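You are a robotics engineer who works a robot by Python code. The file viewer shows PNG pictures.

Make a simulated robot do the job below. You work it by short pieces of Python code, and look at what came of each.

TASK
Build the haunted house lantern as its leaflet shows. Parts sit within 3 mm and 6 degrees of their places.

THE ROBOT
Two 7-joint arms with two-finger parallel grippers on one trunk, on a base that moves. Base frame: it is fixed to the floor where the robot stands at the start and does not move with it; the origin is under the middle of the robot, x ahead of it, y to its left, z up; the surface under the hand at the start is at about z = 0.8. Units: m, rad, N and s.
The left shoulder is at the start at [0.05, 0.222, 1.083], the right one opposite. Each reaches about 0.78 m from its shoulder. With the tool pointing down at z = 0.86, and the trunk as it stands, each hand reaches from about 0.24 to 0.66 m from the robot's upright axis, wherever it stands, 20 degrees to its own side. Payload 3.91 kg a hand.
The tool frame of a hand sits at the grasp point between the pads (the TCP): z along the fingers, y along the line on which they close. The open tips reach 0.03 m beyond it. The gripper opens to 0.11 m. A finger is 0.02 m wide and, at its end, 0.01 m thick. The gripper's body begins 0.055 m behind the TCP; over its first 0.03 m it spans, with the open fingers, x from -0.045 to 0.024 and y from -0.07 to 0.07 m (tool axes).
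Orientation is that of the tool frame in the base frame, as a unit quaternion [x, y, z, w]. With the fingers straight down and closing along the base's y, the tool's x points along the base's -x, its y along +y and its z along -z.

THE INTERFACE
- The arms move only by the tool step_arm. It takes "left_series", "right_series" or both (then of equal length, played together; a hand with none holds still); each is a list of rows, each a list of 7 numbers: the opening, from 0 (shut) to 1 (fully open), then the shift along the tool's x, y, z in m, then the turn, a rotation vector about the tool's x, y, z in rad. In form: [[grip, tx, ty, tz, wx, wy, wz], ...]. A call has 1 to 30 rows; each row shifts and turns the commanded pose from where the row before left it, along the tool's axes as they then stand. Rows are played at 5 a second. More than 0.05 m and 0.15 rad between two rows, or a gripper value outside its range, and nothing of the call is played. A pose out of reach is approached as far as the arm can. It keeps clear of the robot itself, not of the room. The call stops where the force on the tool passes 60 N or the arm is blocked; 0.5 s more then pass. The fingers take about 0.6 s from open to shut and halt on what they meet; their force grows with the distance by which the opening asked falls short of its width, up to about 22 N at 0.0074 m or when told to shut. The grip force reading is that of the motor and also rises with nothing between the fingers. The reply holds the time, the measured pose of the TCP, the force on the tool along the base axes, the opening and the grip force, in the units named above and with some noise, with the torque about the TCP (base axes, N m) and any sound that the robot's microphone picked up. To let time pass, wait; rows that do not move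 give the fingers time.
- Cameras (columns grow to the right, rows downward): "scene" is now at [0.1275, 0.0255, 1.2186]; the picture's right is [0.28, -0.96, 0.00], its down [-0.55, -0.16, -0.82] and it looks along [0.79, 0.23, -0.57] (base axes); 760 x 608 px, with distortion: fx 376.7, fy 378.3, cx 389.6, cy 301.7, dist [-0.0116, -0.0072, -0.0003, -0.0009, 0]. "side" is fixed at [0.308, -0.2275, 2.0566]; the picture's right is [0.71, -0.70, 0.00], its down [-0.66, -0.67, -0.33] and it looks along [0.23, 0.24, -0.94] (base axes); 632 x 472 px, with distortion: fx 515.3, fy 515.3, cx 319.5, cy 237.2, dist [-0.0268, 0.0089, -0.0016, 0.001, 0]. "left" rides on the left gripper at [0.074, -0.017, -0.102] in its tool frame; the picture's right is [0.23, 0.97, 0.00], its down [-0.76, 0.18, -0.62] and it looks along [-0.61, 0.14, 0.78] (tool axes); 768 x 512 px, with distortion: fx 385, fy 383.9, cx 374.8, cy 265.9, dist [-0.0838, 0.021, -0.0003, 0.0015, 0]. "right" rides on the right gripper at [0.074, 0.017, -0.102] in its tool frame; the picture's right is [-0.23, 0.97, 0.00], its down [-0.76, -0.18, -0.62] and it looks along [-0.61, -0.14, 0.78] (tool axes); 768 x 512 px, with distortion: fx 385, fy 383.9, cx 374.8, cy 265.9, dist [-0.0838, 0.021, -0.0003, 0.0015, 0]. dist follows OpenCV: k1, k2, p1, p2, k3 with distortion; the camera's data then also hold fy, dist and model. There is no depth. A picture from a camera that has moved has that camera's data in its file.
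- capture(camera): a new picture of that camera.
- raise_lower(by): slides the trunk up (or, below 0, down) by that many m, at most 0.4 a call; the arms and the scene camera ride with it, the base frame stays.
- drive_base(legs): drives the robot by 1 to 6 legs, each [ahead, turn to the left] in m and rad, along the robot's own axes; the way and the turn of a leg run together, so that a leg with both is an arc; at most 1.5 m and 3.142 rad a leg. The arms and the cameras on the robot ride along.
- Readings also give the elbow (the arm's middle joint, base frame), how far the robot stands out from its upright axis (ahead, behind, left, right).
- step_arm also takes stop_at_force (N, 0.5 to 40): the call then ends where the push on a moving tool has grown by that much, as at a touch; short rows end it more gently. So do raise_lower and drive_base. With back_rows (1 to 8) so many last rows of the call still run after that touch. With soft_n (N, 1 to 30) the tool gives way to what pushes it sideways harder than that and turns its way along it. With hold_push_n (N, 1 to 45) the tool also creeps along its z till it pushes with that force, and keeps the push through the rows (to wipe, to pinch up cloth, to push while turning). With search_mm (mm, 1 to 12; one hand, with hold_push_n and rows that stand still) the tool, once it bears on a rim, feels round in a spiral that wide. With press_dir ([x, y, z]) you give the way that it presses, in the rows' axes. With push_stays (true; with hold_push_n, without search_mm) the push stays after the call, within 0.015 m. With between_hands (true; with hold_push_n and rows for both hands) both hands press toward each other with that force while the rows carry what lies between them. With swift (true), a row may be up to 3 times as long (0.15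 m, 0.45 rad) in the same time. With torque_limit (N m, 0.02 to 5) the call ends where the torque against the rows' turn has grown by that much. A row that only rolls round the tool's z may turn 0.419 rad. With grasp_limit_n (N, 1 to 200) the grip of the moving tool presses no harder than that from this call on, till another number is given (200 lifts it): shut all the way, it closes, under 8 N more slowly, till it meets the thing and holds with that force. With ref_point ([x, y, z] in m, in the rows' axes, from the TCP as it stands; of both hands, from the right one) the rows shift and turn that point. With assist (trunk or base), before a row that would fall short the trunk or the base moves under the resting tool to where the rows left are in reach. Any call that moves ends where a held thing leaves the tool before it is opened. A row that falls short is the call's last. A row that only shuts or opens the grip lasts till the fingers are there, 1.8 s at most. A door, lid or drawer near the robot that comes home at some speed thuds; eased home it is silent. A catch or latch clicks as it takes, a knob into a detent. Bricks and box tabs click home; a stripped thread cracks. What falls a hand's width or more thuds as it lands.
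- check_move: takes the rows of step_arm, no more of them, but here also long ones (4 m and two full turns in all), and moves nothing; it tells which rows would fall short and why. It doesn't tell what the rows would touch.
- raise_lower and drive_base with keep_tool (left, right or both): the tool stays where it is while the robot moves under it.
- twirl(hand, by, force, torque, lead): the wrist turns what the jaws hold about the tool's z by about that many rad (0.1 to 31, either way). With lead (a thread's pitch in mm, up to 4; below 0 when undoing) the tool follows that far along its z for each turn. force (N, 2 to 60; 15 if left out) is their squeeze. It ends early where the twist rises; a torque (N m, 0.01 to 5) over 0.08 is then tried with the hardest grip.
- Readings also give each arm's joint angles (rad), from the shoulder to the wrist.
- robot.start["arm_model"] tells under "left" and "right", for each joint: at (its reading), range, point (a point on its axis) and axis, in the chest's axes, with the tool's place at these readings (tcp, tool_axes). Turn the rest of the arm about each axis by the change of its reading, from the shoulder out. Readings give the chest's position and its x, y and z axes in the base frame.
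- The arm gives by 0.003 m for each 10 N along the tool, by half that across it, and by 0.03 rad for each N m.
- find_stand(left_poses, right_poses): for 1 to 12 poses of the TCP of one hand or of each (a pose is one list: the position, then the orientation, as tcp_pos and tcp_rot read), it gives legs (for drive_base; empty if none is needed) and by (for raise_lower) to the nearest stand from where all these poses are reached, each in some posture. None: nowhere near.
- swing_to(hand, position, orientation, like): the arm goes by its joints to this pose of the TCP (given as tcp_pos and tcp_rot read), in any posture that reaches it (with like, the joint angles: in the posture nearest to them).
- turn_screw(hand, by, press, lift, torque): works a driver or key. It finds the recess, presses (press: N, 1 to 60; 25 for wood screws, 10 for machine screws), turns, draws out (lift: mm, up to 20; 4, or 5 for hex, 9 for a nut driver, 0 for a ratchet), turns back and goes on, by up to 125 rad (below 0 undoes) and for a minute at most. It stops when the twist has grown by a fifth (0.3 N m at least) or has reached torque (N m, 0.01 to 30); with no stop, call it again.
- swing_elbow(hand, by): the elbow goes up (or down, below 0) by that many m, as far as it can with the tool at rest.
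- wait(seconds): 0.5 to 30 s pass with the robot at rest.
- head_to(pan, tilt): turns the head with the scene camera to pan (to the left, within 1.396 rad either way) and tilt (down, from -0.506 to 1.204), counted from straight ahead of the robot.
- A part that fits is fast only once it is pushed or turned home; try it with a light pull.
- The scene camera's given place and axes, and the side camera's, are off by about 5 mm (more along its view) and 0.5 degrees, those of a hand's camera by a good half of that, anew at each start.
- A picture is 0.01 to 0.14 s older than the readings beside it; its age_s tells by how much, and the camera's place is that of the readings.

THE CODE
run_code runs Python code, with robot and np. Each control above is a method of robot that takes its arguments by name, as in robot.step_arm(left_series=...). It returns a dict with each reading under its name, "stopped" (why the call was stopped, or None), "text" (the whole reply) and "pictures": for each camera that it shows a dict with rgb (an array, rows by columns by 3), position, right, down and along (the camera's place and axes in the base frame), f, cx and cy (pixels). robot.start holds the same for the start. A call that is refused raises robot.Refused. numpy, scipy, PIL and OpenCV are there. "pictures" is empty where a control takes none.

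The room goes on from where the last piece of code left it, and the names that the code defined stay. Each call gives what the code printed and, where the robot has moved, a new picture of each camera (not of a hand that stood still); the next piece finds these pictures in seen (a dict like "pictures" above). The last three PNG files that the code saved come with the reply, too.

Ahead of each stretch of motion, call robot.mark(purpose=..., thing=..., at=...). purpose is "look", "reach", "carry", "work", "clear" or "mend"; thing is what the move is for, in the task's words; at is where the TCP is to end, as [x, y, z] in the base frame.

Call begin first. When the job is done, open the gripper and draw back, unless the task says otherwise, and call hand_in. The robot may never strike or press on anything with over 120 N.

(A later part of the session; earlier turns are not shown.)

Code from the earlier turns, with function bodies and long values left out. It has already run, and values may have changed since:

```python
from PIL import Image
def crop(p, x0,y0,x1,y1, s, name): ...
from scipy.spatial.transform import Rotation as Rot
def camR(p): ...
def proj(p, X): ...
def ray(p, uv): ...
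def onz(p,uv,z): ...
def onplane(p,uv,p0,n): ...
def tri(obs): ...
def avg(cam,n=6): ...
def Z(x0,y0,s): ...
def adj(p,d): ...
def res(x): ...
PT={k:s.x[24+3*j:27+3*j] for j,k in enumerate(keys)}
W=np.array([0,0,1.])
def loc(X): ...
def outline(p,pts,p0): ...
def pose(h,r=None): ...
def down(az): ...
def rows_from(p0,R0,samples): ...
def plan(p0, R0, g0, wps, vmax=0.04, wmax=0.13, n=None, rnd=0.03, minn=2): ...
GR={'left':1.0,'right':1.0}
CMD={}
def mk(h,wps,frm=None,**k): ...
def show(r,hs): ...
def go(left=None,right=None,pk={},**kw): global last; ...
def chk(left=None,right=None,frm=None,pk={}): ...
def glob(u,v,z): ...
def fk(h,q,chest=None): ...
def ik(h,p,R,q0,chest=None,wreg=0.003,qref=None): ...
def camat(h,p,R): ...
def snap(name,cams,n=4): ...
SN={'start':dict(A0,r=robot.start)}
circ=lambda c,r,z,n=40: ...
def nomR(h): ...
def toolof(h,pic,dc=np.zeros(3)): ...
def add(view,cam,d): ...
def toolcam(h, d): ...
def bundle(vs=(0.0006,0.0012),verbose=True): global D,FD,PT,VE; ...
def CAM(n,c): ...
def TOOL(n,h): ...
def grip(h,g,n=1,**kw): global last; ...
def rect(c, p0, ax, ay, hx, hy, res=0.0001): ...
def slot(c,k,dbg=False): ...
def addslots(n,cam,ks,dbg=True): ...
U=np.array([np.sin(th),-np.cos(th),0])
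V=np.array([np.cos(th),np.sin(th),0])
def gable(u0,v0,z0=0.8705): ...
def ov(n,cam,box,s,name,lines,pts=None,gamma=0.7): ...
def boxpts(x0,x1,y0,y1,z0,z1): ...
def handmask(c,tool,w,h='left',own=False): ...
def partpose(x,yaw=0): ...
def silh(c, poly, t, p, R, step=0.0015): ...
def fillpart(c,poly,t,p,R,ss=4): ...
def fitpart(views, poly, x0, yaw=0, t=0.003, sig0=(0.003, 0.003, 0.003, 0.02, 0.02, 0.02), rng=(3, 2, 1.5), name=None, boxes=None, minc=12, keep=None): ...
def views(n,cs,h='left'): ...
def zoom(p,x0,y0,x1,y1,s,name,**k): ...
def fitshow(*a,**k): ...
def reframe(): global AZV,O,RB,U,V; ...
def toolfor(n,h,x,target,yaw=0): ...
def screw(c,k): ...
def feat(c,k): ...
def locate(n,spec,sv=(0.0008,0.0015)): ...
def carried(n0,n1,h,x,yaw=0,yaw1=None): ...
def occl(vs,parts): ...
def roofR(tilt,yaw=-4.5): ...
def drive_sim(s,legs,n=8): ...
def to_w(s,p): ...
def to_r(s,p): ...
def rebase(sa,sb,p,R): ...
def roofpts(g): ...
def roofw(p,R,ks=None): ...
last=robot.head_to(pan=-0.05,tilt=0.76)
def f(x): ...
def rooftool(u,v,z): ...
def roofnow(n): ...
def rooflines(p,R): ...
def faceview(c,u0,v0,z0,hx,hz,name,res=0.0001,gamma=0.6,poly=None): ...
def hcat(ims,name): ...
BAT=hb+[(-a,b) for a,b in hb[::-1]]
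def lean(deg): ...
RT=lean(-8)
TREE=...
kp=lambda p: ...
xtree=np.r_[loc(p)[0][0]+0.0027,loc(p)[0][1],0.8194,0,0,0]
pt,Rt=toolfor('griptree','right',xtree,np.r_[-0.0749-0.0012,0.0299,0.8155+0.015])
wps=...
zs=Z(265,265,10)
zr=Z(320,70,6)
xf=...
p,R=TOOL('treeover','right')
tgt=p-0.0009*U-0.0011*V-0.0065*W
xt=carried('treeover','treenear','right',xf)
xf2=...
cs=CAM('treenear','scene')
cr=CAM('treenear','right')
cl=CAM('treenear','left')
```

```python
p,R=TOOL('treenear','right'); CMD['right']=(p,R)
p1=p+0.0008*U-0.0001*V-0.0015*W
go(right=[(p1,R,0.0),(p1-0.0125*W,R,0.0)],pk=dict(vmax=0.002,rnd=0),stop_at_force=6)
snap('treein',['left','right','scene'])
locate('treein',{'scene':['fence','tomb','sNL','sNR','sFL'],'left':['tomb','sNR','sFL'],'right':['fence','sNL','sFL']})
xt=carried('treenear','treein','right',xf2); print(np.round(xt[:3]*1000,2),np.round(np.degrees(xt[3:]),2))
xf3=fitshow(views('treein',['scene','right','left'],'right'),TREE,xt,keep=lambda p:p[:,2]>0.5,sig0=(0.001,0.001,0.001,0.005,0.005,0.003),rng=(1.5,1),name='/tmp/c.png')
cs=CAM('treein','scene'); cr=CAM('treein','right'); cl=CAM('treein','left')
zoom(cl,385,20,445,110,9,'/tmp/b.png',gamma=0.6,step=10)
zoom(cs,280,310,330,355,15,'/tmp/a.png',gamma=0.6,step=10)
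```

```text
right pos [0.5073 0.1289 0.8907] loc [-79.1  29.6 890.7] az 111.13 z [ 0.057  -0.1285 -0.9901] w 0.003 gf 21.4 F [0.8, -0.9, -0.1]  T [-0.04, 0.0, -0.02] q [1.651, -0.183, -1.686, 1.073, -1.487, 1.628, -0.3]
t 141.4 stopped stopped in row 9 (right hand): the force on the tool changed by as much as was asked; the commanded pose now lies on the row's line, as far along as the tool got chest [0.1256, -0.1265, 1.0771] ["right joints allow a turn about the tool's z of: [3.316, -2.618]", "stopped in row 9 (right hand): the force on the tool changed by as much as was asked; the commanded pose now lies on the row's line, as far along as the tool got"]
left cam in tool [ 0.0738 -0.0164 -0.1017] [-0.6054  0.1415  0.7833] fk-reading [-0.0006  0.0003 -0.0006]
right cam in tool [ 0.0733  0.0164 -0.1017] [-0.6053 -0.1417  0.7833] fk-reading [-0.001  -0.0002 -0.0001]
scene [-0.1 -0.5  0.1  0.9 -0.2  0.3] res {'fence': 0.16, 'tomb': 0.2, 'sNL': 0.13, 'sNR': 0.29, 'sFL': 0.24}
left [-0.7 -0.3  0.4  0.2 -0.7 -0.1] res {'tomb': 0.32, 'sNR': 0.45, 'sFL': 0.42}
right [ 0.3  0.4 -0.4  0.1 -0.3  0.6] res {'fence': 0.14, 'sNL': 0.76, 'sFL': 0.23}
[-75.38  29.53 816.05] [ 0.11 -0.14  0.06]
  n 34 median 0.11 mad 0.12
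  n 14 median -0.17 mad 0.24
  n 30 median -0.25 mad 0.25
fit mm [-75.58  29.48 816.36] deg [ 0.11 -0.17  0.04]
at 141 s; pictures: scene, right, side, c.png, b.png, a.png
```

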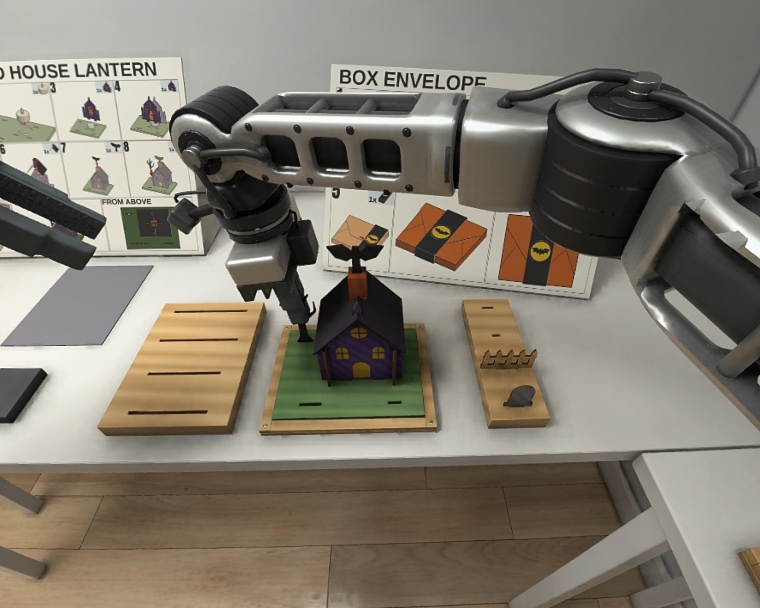

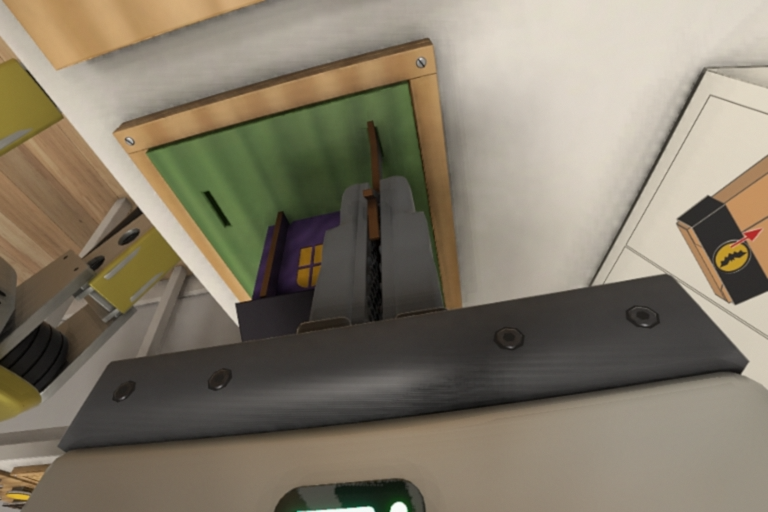

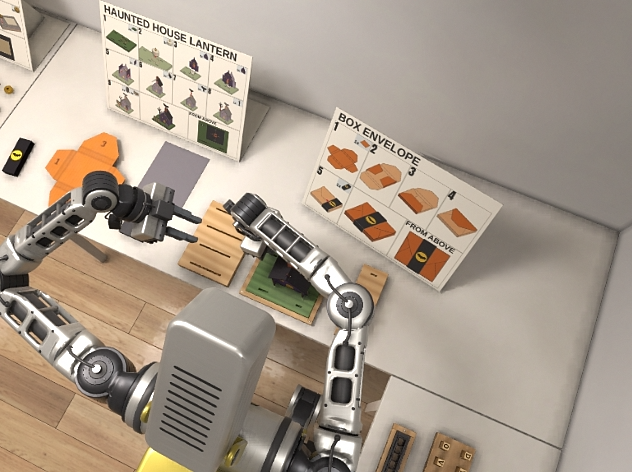

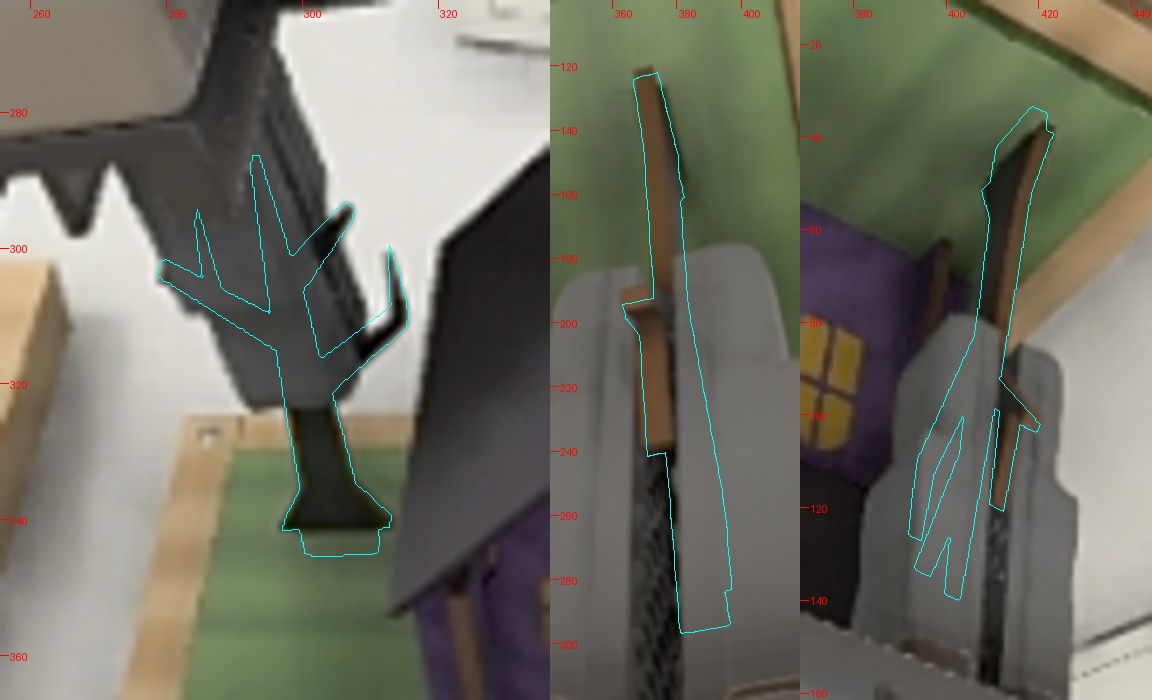

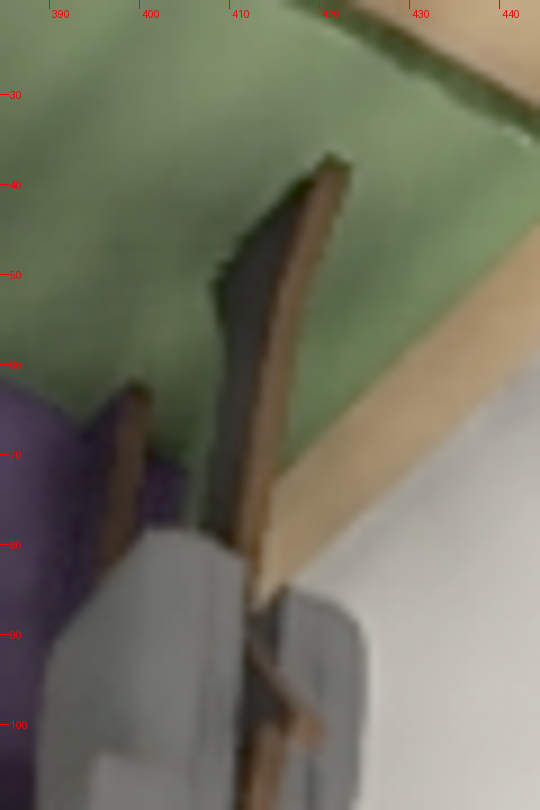

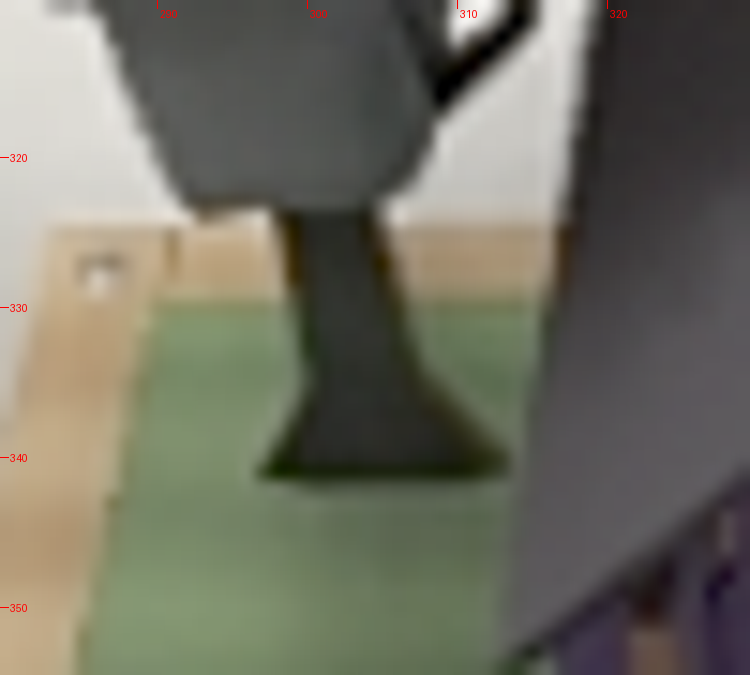

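```python
cs=CAM('treein','scene'); cr=CAM('attree','right')
a=faceview(cs,0.1753,-0.022,0.838,0.040,0.024,None,res=0.0001)
b=faceview(cr,0.177,-0.0195,0.838,0.040,0.024,None,res=0.0001)
im=Image.new('RGB',(1600,960)); im.paste(a,(0,0)); im.paste(b,(800,0))
a=faceview(cs,0.1753,-0.074,0.838,0.040,0.024,None,res=0.0001)
b=faceview(cr,0.177,-0.071,0.838,0.040,0.024,None,res=0.0001)
im.paste(a,(0,480)); im.paste(b,(800,480)); im.save('/tmp/a.png')
c0=CAM('batover','scene'); zoom(c0,190,0,420,200,4,'/tmp/b.png',gamma=0.6,step=20)
p,R=TOOL('batover','right')
X=onplane(c0,np.array([(205,56),(227,28),(255,60),(233,86),(223,17),(232,11)]),p+0.017*V,V)
print(np.round(R.inv().apply(X-p)*1000))
print(last['right_elbow'],np.round(loc(np.array(last['right_elbow']))*1000))
```

```text
[[  97.   17. -114.]
 [  78.   17. -130.]
 [  63.   17. -112.]
 [  83.   17.  -95.]
 [  79.   17. -136.]
 [  72.   17. -140.]]
[0.497, -0.135, 1.0977] [[ 163.  -76. 1098.]]
at 141 s; pictures: a.png, b.png
```

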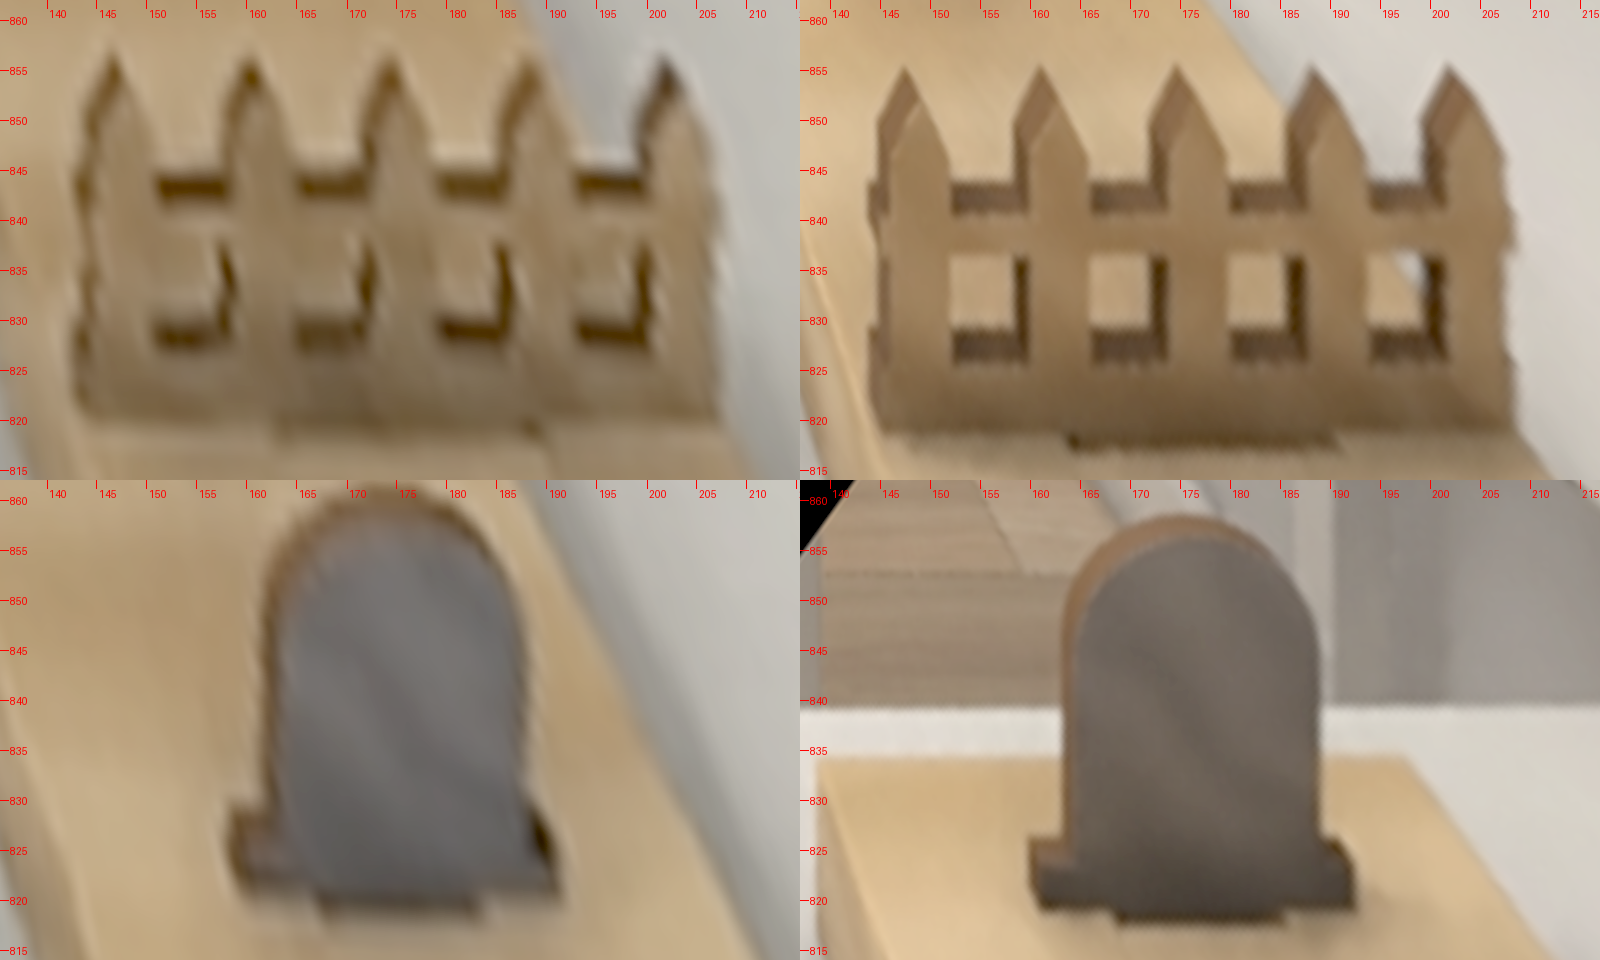

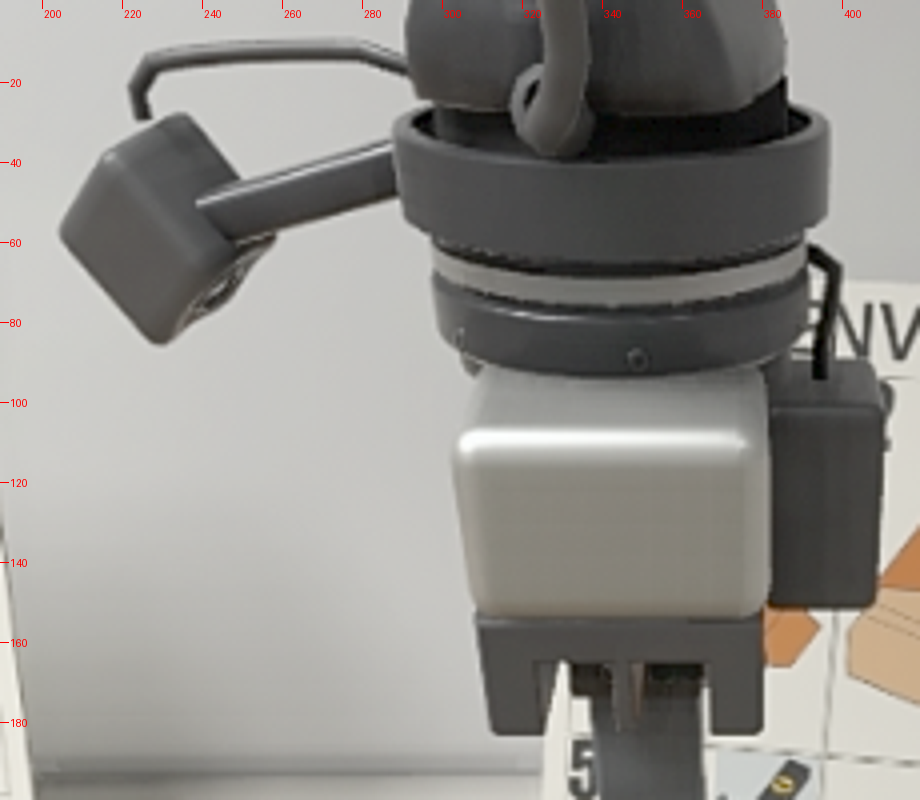

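```python
def picket(u): return [(u+3,22),(u+3,27),(u,33),(u-3,27),(u-3,22)]
FENCE=[(12,-7),(12,0),(31.5,0),(31.5,22)]+sum([picket(u) for u in (28,14,0,-14,-28)],[])+[(-31.5,22),(-31.5,0),(-12,0),(-12,-7),(-11,-8),(11,-8)]
TOMB=[(7,-7),(7,0),(15.7,0),(15.7,5),(12,5)]+[(12*np.cos(a),25+12*np.sin(a)) for a in np.linspace(0,np.pi,13)]+[(-12,5),(-15.7,5),(-15.7,0),(-7,0),(-7,-7),(-6,-8),(6,-8)]
from matplotlib.path import Path as _P
```

```text
Traceback (most recent call last):
  File "code91", line 5, in <module>
    from matplotlib.path import Path as _P
ModuleNotFoundError: No module named 'matplotlib'
at 141 s; pictures: none, as the robot has not moved
```

```python
def edgepts(poly,step=1.5):
    P=np.array(poly+poly[:1],float); out=[]
    for a,b in zip(P[:-1],P[1:]):
        n=max(1,int(np.linalg.norm(b-a)/step)); out+= [a+(b-a)*t for t in np.arange(n)/n]
    return np.array(out)
def flat(poly,u,v,z):
    e=edgepts(poly); return np.concatenate([np.c_[e[:,0]+u,np.full(len(e),v+d),e[:,1]+z] for d in (-1.5,1.5)])
def grid(us,vs,zs): return np.array(np.meshgrid(us,vs,zs)).reshape(3,-1).T
OBS={}
uu,vv=np.meshgrid(np.arange(-49,49.1,1),np.linspace(-41.7,41.7,43)); 
OBS['roof']=np.concatenate([np.c_[uu.ravel(),vv.ravel(),931.4-np.abs(uu.ravel())*(53.4/49)-d] for d in (0,3)])
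OBS['chimney']=grid([-9,0,9],[-9,0,9],np.arange(925,955.1,3))
OBS['spires']=grid([-4,0,4],[-31.5,-28.5,28.5,31.5],np.arange(925,943,2))
OBS['bat']=flat(BAT,0,0,955)
OBS['tree']=flat(TREE,-75.3,29.9,815.8)
OBS['sidewalls']=grid([-39.5,-36.5,36.5,39.5],[-41,-36,36,41],np.arange(815,881,2))
OBS['gables']=grid(np.arange(-48,48.1,2),[-31.5,31.5],np.arange(815,875,2))
OBS['base']=grid(np.arange(-100,100.1,2),np.arange(-90,-40,2),[815.5])
OBS['rack']=grid(np.arange(143,209,2),np.arange(-88,100,2),[819.3])
OBS['fenceR']=flat(FENCE,175.3,-21.5,819.3); OBS['tombR']=flat(TOMB,175.3,-73,819.3)
def handboxes(w):
    h=w/2
    B={'tipA':([-10.5,h,0],[10.5,h+11,30]),'tipB':([-10.5,-h-11,0],[10.5,-h,30]),'finA':([-12,h,-55],[12,h+15,0]),'finB':([-12,-h-15,-55],[12,-h,0]),
       'bar':([-24,-70,-115],[24,70,-55]),'box':([-47,-20,-115],[-24,20,-55]),'wrist':([-45,-45,-260],[45,45,-110]),'cam':([58,-5,-145],[100,39,-90])}
    return B
def clear(p,R,w,skip=(),part=None):
    res=[]
    for k,X in OBS.items():
        if k in skip: continue
        G=O3+ (X[:,:1]*U+X[:,1:2]*V+X[:,2:]*W)/1000
        T=R.inv().apply(G-p)*1000
        for b,(lo,hi) in handboxes(w).items():
            d=np.linalg.norm(np.maximum(np.maximum(np.array(lo)-T,T-np.array(hi)),0),axis=1).min(); res.append((d,k,b))
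        if part is not None and k not in('base','rack'):
            from scipy.spatial import cKDTree
            res.append((cKDTree(part).query(T)[0].min(),k,'part'))
    return res
O3=glob(0,0,0)
def pathclear(h,wps,frm=None,g0=None,skip=(),part=None,pk={},q0=None,top=6):
    p0,R0=frm or CMD[h]; g0=GR[h] if g0 is None else g0
    tr=plan(p0,R0,g0,wps,**dict(pk,n=40)); best={}
    q=np.array(last[h+'_joint angles']) if q0 is None else q0; armc=1e9
    Xall=np.concatenate([OBS[k] for k in ('bat','chimney','spires')]); G=O3+(Xall[:,:1]*U+Xall[:,1:2]*V+Xall[:,2:]*W)/1000
    for i,(p,R,g) in enumerate(tr):
        for d,k,b in clear(p,R,max(g*110,3),skip,part):
            if d<best.get((k,b),(1e9,))[0]: best[(k,b)]=(d,i)
        if i%3==0 or i==len(tr)-1:
            q,e1,e2,pts=ik(h,p,R,q)
            for a,b in ((pts[3],pts[5]),(pts[1],pts[3])):
                t=np.clip((G-a)@(b-a)/np.sum((b-a)**2),0,1); armc=min(armc,np.linalg.norm(G-a-t[:,None]*(b-a),axis=1).min())
    print([(round(v[0],1),k[0],k[1],v[1]) for k,v in sorted(best.items(),key=lambda kv:kv[1][0])[:top]],'arm axis-bat',round(armc*1000),'q',np.round(q,2),'elbow',np.round(loc(pts[3])[0]*1000))
    return q
p,R=TOOL('treein','right'); CMD['right']=(p,R)
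hovf=glob(0.1595,-0.0205,0.8975); gf=glob(0.165,-0.0205,0.8605)
wps=[(glob(-0.086,0.0295,0.955),RT,0.17),(glob(-0.08,0.0295,1.025),RT,0.17),(glob(0.06,0.0,1.035),RT,0.17),(glob(0.165,-0.0205,0.99),RT,0.17),(hovf,RT,0.17)]
q=pathclear('right',wps,g0=0.17,pk=dict(rnd=0.02))
wps2=[(glob(-0.086,0.0295,0.953),RT,0.17),(glob(-0.07,0.08,0.965),RT,0.17),(glob(0.06,0.075,0.965),RT,0.17),(glob(0.18,0.03,0.94),RT,0.17),(hovf,RT,0.17)]
q=pathclear('right',wps2,g0=0.17,pk=dict(rnd=0.02))
pathclear('right',[(gf,RT,0.15)],frm=(hovf,RT),g0=0.17,q0=q)
```

```text
[(np.float64(7.1), 'tree', 'finA', 0), (np.float64(7.1), 'tree', 'tipA', 0), (np.float64(8.3), 'tree', 'tipB', 3), (np.float64(8.5), 'tree', 'finB', 0), (np.float64(12.1), 'bat', 'tipB', 16), (np.float64(16.4), 'roof', 'tipA', 0)] arm axis-bat 104 q [ 1.65  0.67 -1.64  1.95 -1.55  1.66 -0.27] elbow [ 405. -116. 1096.]
[(np.float64(7.1), 'tree', 'finA', 0), (np.float64(7.1), 'tree', 'tipA', 0), (np.float64(8.2), 'tree', 'tipB', 4), (np.float64(8.5), 'tree', 'finB', 1), (np.float64(15.3), 'roof', 'tipB', 16), (np.float64(16.4), 'roof', 'tipA', 0)] arm axis-bat 103 q [ 1.7   0.66 -1.69  1.95 -1.53  1.63 -0.27] elbow [ 404. -117. 1106.]
[(np.float64(5.7), 'fenceR', 'tipB', 39), (np.float64(7.7), 'fenceR', 'tipA', 39), (np.float64(9.5), 'fenceR', 'finB', 39), (np.float64(10.0), 'rack', 'tipA', 39), (np.float64(10.0), 'rack', 'tipB', 39), (np.float64(10.9), 'fenceR', 'finA', 39)] arm axis-bat 130 q [ 1.63  0.68 -1.74  1.96 -1.61  1.57 -0.27] elbow [ 408. -117. 1089.]
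at 141 s; pictures: none, as the robot has not moved
```

```python
p,R=TOOL('treein','right'); CMD['right']=(p,R)
gf=glob(0.165,-0.0212,0.8605)
wps=[(glob(-0.086,0.0295,0.958),RT,0.17),(glob(-0.06,0.042,1.0),RT,0.17),(glob(0.07,0.04,1.005),RT,0.17),(glob(0.172,-0.015,0.96),RT,0.17),(glob(0.165,-0.0212,0.90),RT,0.17),(gf,RT,0.15)]
q=pathclear('right',wps,g0=0.17,pk=dict(rnd=0.02),top=12)
robot.mark(purpose='clear',thing='tree',at=glob(-0.086,0.0295,0.958).tolist())
grip('right',0.17)
CMD['right']=(p,R)
chk(right=wps)
snap('treefree',['right','scene'])
zoom(CAM('treefree','right'),300,90,470,290,4.5,'/tmp/b.png',gamma=0.7,step=20)
```

```text
[(np.float64(6.4), 'fenceR', 'tipB', 39), (np.float64(7.0), 'fenceR', 'tipA', 39), (np.float64(7.1), 'tree', 'finA', 0), (np.float64(7.1), 'tree', 'tipA', 0), (np.float64(8.3), 'tree', 'tipB', 3), (np.float64(8.5), 'tree', 'finB', 0), (np.float64(10.0), 'fenceR', 'finB', 39), (np.float64(10.0), 'rack', 'tipA', 39), (np.float64(10.0), 'rack', 'tipB', 39), (np.float64(10.4), 'fenceR', 'finA', 39), (np.float64(16.4), 'roof', 'tipA', 0), (np.float64(16.4), 'roof', 'tipB', 0)] arm axis-bat 104 q [ 1.61  0.68 -1.71  1.96 -1.63  1.59 -0.27] elbow [ 408. -118. 1084.]
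right pos [0.5064 0.1296 0.8917] loc [-80.1  29.  891.7] az 111.13 z [ 0.057  -0.1285 -0.9901] w 0.0185 gf 0.1 F [-0.8, -0.3, 0.3] [0.33, -0.13, 0.08] T [0.02, 0.02, -0.01] q [1.651, -0.187, -1.686, 1.068, -1.487, 1.628, -0.302]
t 142.0 stopped None chest [0.1256, -0.1265, 1.0771] ["right joints allow a turn about the tool's z of: [3.316, -2.618]"]
right 14 every row is in reach
right cam in tool [ 0.0735  0.0164 -0.1013] [-0.6058 -0.1422  0.7828] fk-reading [-0.0004  0.0001 -0.001 ]
at 142 s; pictures: scene, right, side, b.png
```

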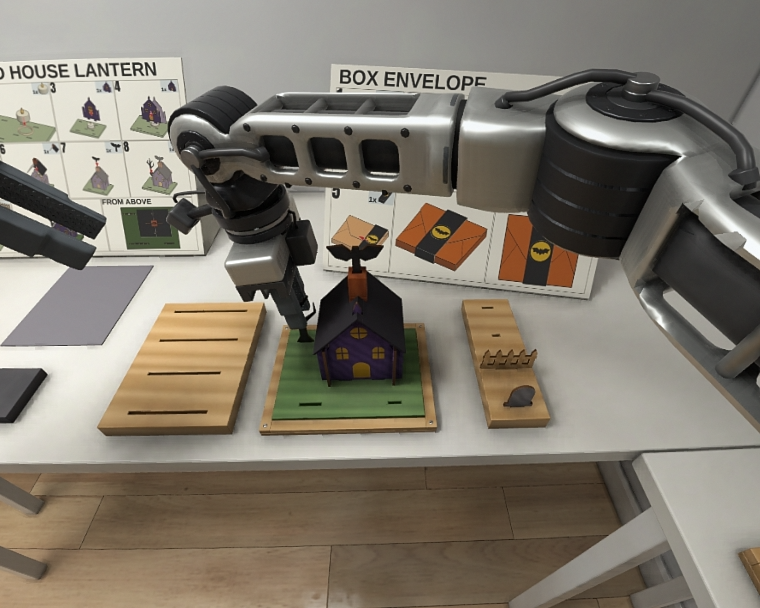

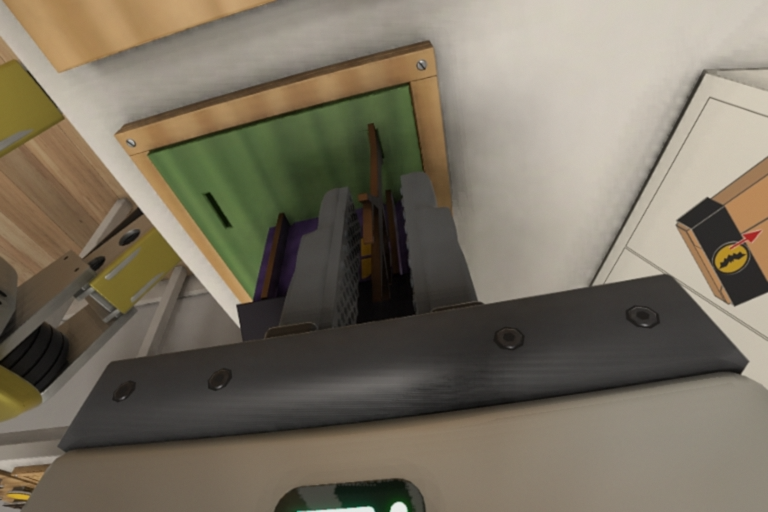

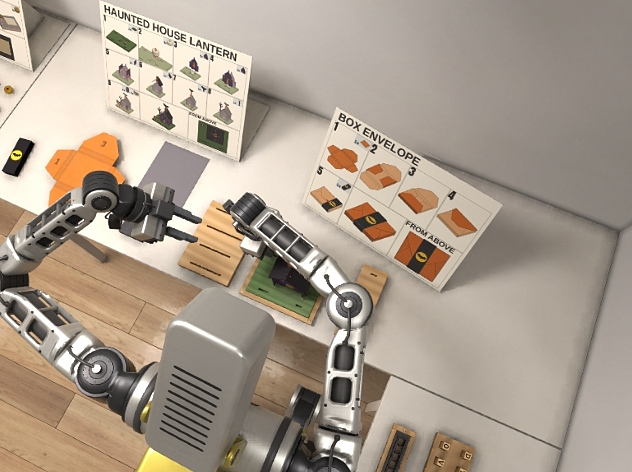

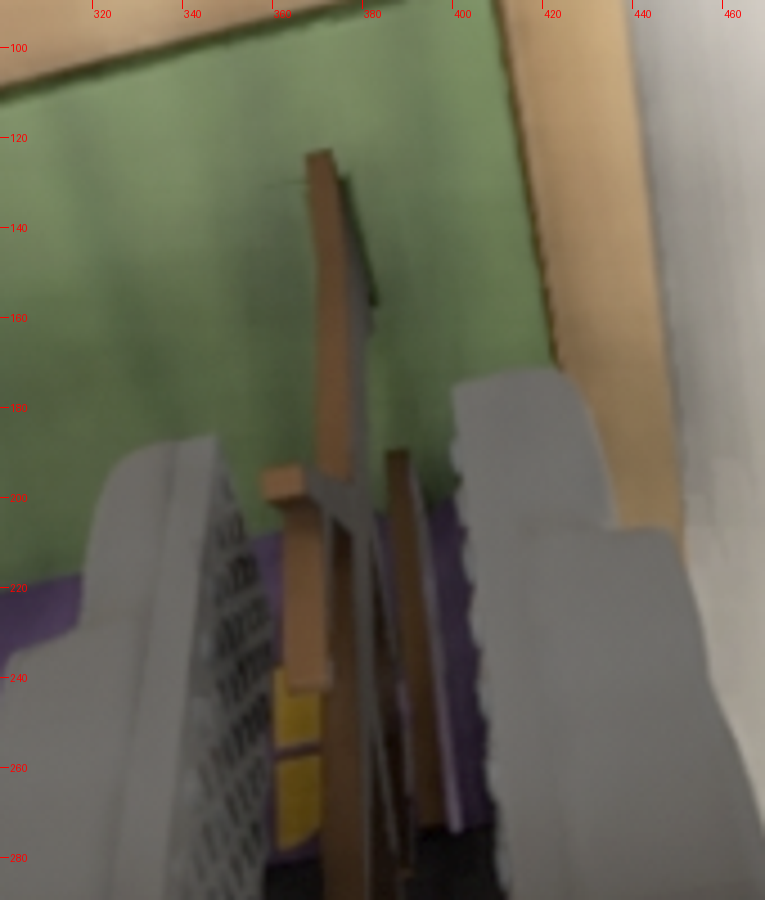

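```python
p,R=TOOL('treefree','right'); CMD['right']=(p,R)
wps=[(glob(-0.087,0.0285,0.960),RT,0.19),(glob(-0.06,0.043,1.0),RT,0.19),(glob(0.07,0.041,1.005),RT,0.19),(glob(0.172,-0.015,0.96),RT,0.19),(glob(0.165,-0.0212,0.905),RT,0.19),(gf,RT,0.18)]
robot.mark(purpose='reach',thing='fence',at=gf.tolist())
go(right=wps,pk=dict(vmax=0.025,rnd=0.015),)
snap('atfence',['left','right','scene'])
locate('atfence',{'scene':['fence','tomb','sNL','sNR']})
print(np.round(loc(TOOL('atfence','right')[0])[0]*1000,2))
xfe=fitshow(views('atfence',['right'],'right'),FENCE,np.r_[0.1765,-0.0212,0.8194,0,0,0],keep=kp,sig0=(0.003,0.003,0.001,0.01,0.005,0.01),rng=(6,3,2,1),name='/tmp/a.png')
zoom(CAM('atfence','right'),300,90,470,290,4.5,'/tmp/b.png',gamma=0.7,step=20)
```

```text
right pos [ 0.551  -0.1181  0.8587] loc [166.9 -19.5 858.7] az 111.74 z [ 0.0493 -0.1298 -0.9903] w 0.0209 gf 0.1 F [-0.3, 0.6, -0.9]  T [0.03, -0.01, -0.01] q [1.66, 0.675, -1.78, 1.955, -1.602, 1.534, -0.281]
t 146.6 stopped None chest [0.1259, -0.1277, 1.0786] ["right joints allow a turn about the tool's z of: [3.142, -2.618]"]
left cam in tool [ 0.0737 -0.0164 -0.1018] [-0.6056  0.1414  0.7832] fk-reading [-0.0006 -0.0013  0.0003]
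right cam in tool [ 0.0734  0.0176 -0.1015] [-0.6045 -0.1415  0.7839] fk-reading [-0.0002 -0.0003  0.0012]
scene [-0.2 -0.6  0.   0.8 -0.2  0.3] res {'fence': 0.12, 'tomb': 0.09, 'sNL': 0.05, 'sNR': 0.1}
[167.26 -18.93 858.03]
  n 47 median 0.05 mad 0.35
fit mm [176.28 -21.3  818.49] deg [-0.74  0.02 -0.47]
at 147 s; pictures: scene, right, side, a.png, b.png
```

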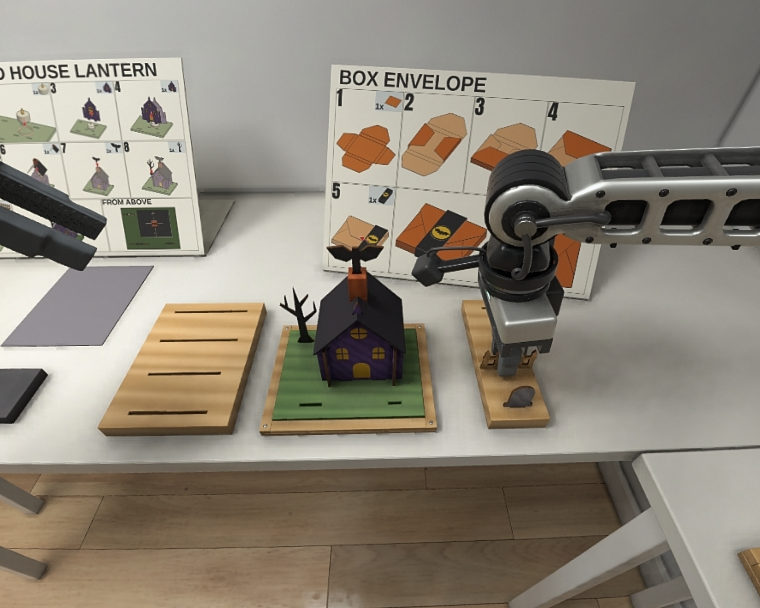

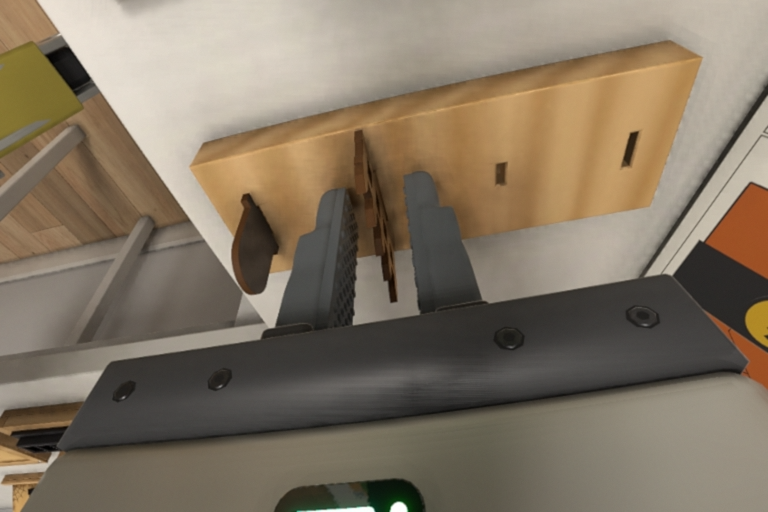

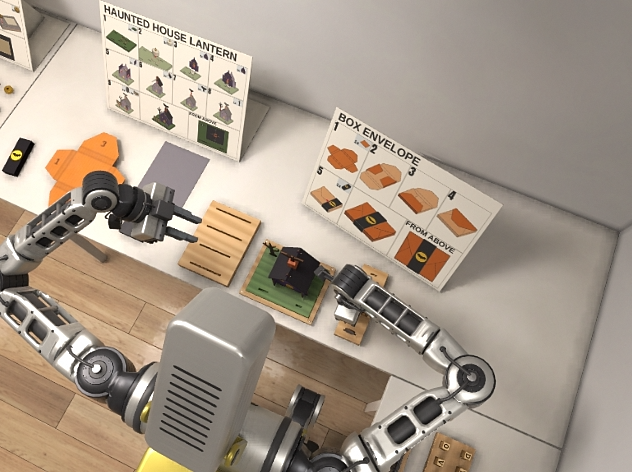

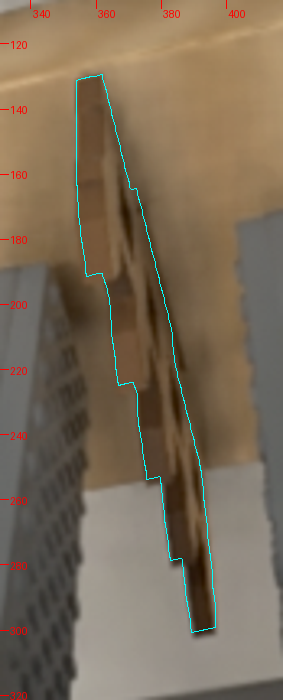

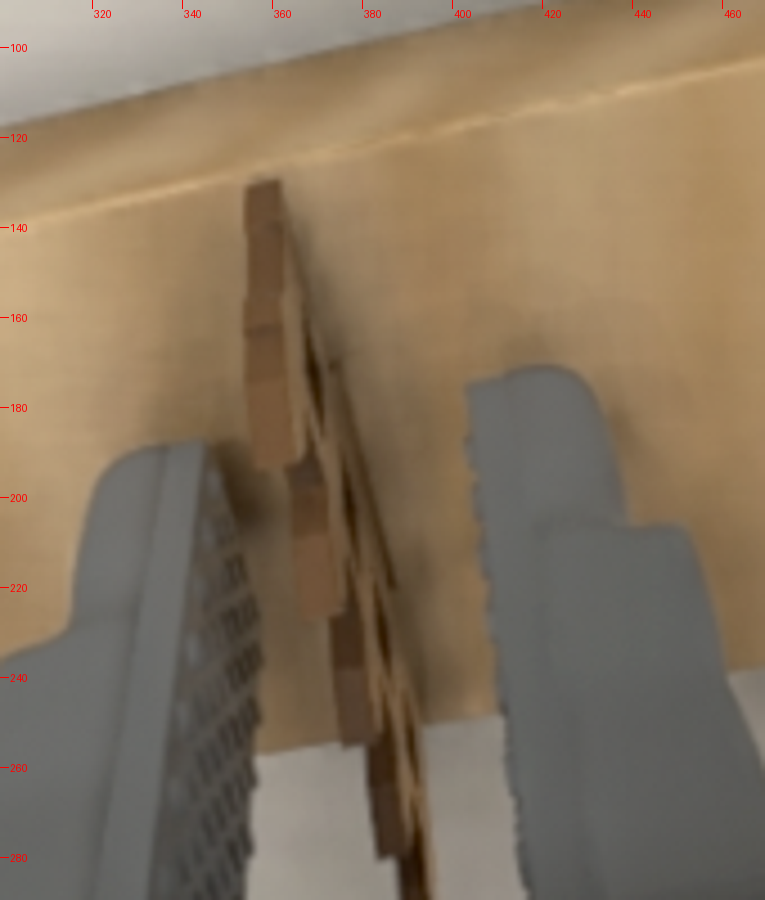

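```python
p,R=TOOL('atfence','right'); CMD['right']=(p,R)
print((RT.inv()*R).as_rotvec()*57.3)
Rg=Rot.from_euler('z',-0.3,degrees=True)*RT
go(right=[(p-0.0021*V-0.001*U,Rg,0.07)],pk=dict(vmax=0.01,rnd=0))
grip('right',0.0)
snap('gripfence',['right','scene'])
print(np.round(loc(TOOL('gripfence','right')[0])[0]*1000,2))
xfg=fitshow(views('gripfence',['right'],'right'),FENCE,xfe,keep=kp,sig0=(0.002,0.002,0.001,0.01,0.005,0.01),rng=(3,2,1),name='/tmp/a.png')
zoom(CAM('gripfence','right'),300,90,470,290,4.5,'/tmp/b.png',gamma=0.7,step=20)
```

```text
[ 0.028   0.1836 -0.3281]
right pos [ 0.547  -0.1165  0.8604] loc [163.9 -22.6 860.4] az 111.26 z [ 0.0504 -0.1384 -0.9891] w 0.0076 gf 0.0 F [0.2, -0.3, -0.2]  T [-0.04, -0.03, 0.01] q [1.662, 0.665, -1.78, 1.958, -1.599, 1.545, -0.26]
t 147.3 stopped None chest [0.1259, -0.1277, 1.0786] ["right joints allow a turn about the tool's z of: [3.142, -2.618]"]
right pos [ 0.547  -0.1164  0.8605] loc [163.8 -22.6 860.5] az 110.59 z [ 0.049  -0.1359 -0.9895] w 0.0024 gf 21.8 F [0.0, -0.3, -0.4] [0.12, -0.08, 0.05] T [0.02, 0.0, -0.03] q [1.662, 0.665, -1.78, 1.957, -1.597, 1.545, -0.251]
t 147.9 stopped None chest [0.1259, -0.1277, 1.0786] ["right joints allow a turn about the tool's z of: [3.142, -2.618]"]
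right cam in tool [ 0.0729  0.0182 -0.0997] [-0.6091 -0.142   0.7803] fk-reading [ 0.001  -0.0012  0.0003]
[165.49 -21.47 858.63]
  n 16 median -0.06 mad 0.25
fit mm [176.25 -21.53 818.49] deg [-0.26  0.01 -0.47]
at 148 s; pictures: scene, right, side, a.png, b.png
```

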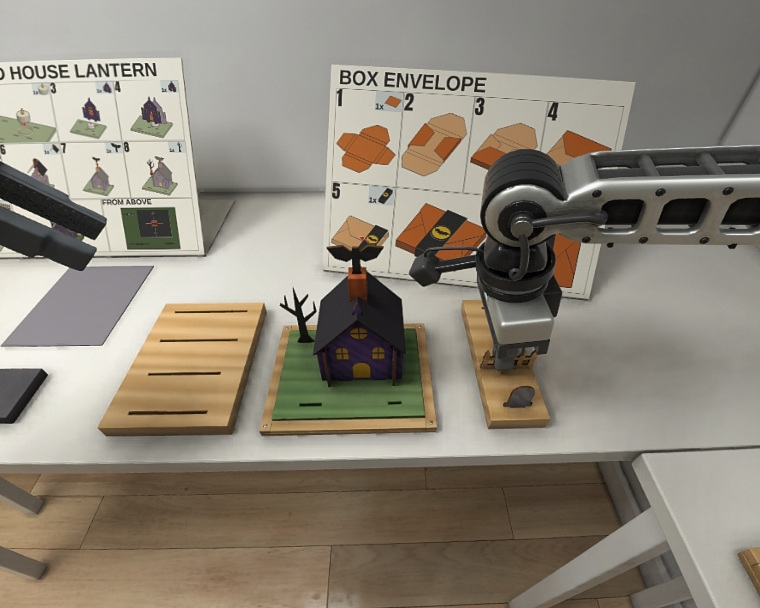

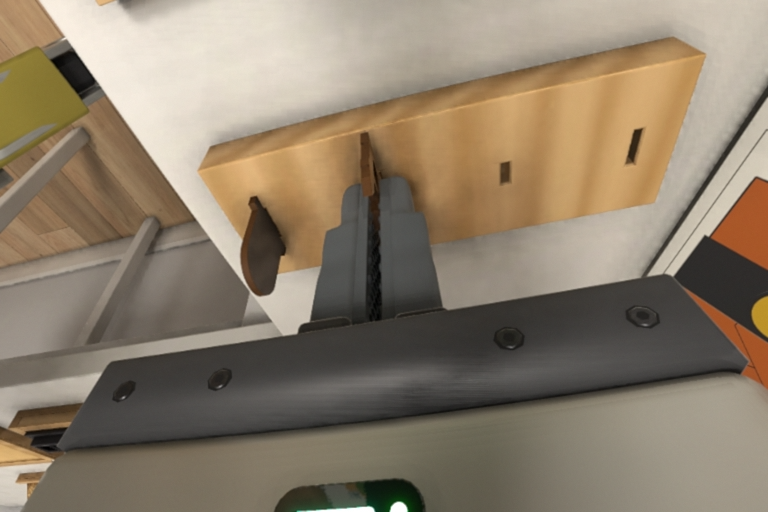

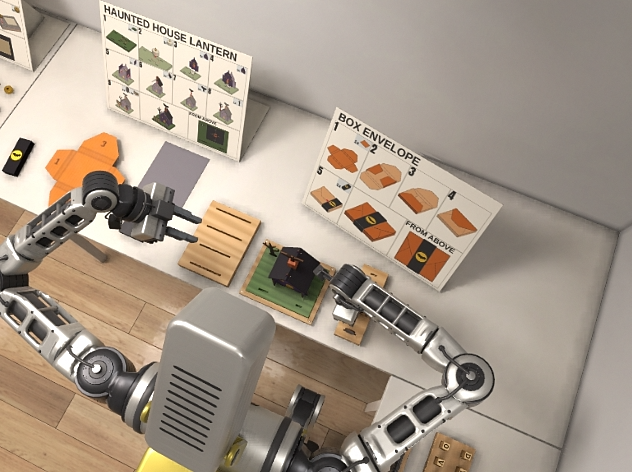

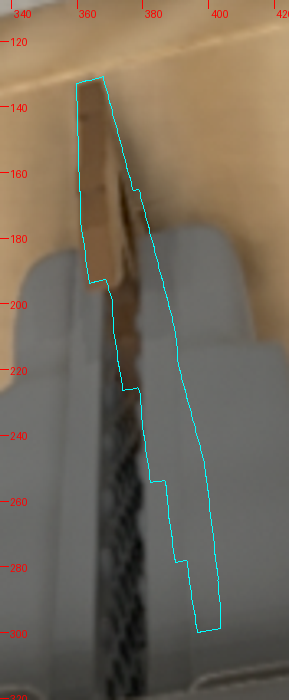

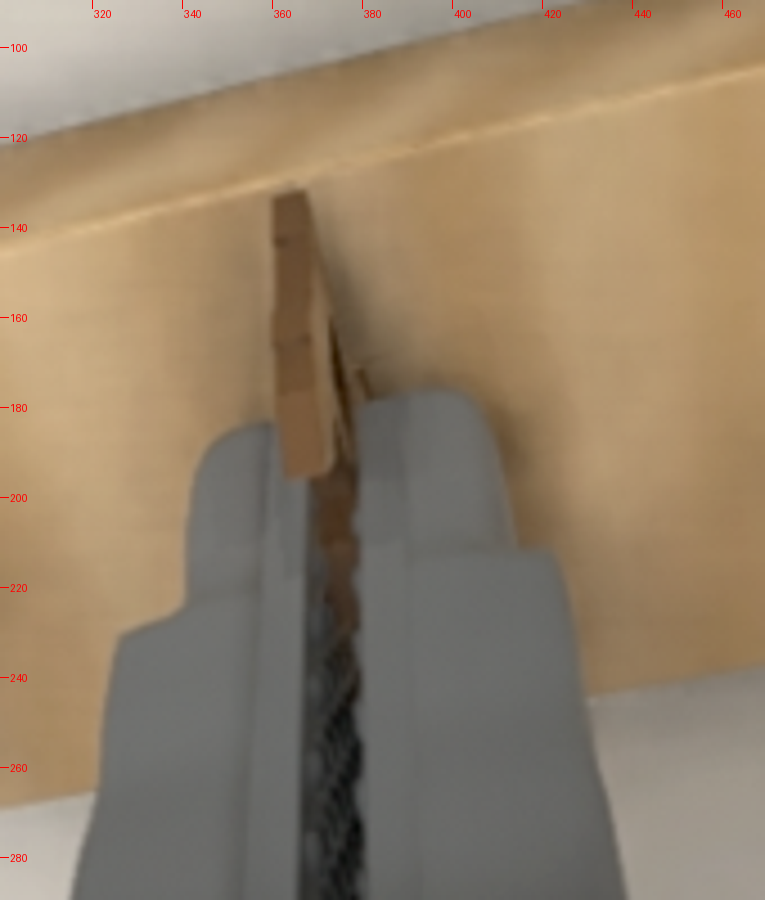

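```python
def handpts(h,n):
    p,R=TOOL(n,h); w=SN[n]['r'][h+'_gripper_width']*1000; out=[]
    for b,(lo,hi) in handboxes(w).items():
        lo=np.array(lo,float); hi=np.array(hi,float)
        if b=='cam' and h=='left': lo[1],hi[1]=-hi[1],-lo[1]
        out.append(grid(*[np.linspace(a,c,max(2,int((c-a)/6))) for a,c in zip(lo,hi)]))
    return loc(p+R.apply(np.concatenate(out)/1000))*1000
OBS['lefthand']=handpts('left','atfence')
p,R=TOOL('gripfence','right'); CMD['right']=(p,R)
xfg2=xfg.copy(); xfg2[3:]=[0,0,np.radians(-0.45)]
pt,Rt=toolfor('gripfence','right',xfg2,np.r_[-0.0581,-0.0629,0.8155+0.014])
print(np.round(loc(pt)[0]*1000,1),(RT.inv()*Rt).as_rotvec()*57.3)
a,A=partpose(xfg2); e=flat(FENCE,0,0,0)/1000; partT=R.inv().apply(a+A.apply(e)-p)*1000
wps=[(p+0.032*W,R,0.0),(glob(0.11,-0.075,0.915),Rt,0.0),(glob(0.06,-0.098,0.912),Rt,0.0),(glob(-0.035,-0.098,0.905),Rt,0.0),(glob(-0.068,-0.075,0.885),Rt,0.0),(pt,Rt,0.0)]
q=pathclear('right',wps,skip=('fenceR',),part=partT,pk=dict(vmax=0.025,rnd=0.015),top=10)
pathclear('right',[(pt-0.014*W,Rt,0.0),(pt-0.014*W,Rt,0.15)],frm=(pt,Rt),g0=0,skip=('fenceR',),part=partT,q0=q,top=10)
chk(right=wps)
```

```text
[-68.9 -62.9 869.6] [ 0.1973 -0.4539  0.2797]
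[(np.float64(4.0), 'bat', 'cam', 7), (np.float64(9.6), 'roof', 'finA', 39), (np.float64(12.4), 'rack', 'tipA', 0), (np.float64(12.4), 'rack', 'tipB', 0), (np.float64(13.4), 'roof', 'tipA', 39), (np.float64(14.1), 'lefthand', 'cam', 35), (np.float64(16.3), 'tombR', 'part', 10), (np.float64(17.4), 'sidewalls', 'tipA', 39), (np.float64(17.4), 'gables', 'finA', 39), (np.float64(18.2), 'sidewalls', 'finA', 39)] arm axis-bat 103 q [ 1.65 -0.1  -1.72  1.5  -1.47  1.56  0.04] elbow [ 189.  -72. 1100.]
[(np.float64(8.9), 'base', 'tipA', 39), (np.float64(9.0), 'base', 'tipB', 39), (np.float64(9.6), 'roof', 'finA', 0), (np.float64(12.1), 'gables', 'finA', 39), (np.float64(12.6), 'roof', 'box', 39), (np.float64(13.5), 'roof', 'tipA', 0), (np.float64(13.7), 'gables', 'tipA', 39), (np.float64(14.7), 'sidewalls', 'tipA', 39), (np.float64(17.4), 'sidewalls', 'finA', 39), (np.float64(20.4), 'sidewalls', 'part', 1)] arm axis-bat 93 q [ 1.63 -0.1  -1.75  1.5  -1.49  1.54  0.04] elbow [ 187.  -72. 1093.]
right 10 every row is in reach
at 148 s; pictures: scene, side
```

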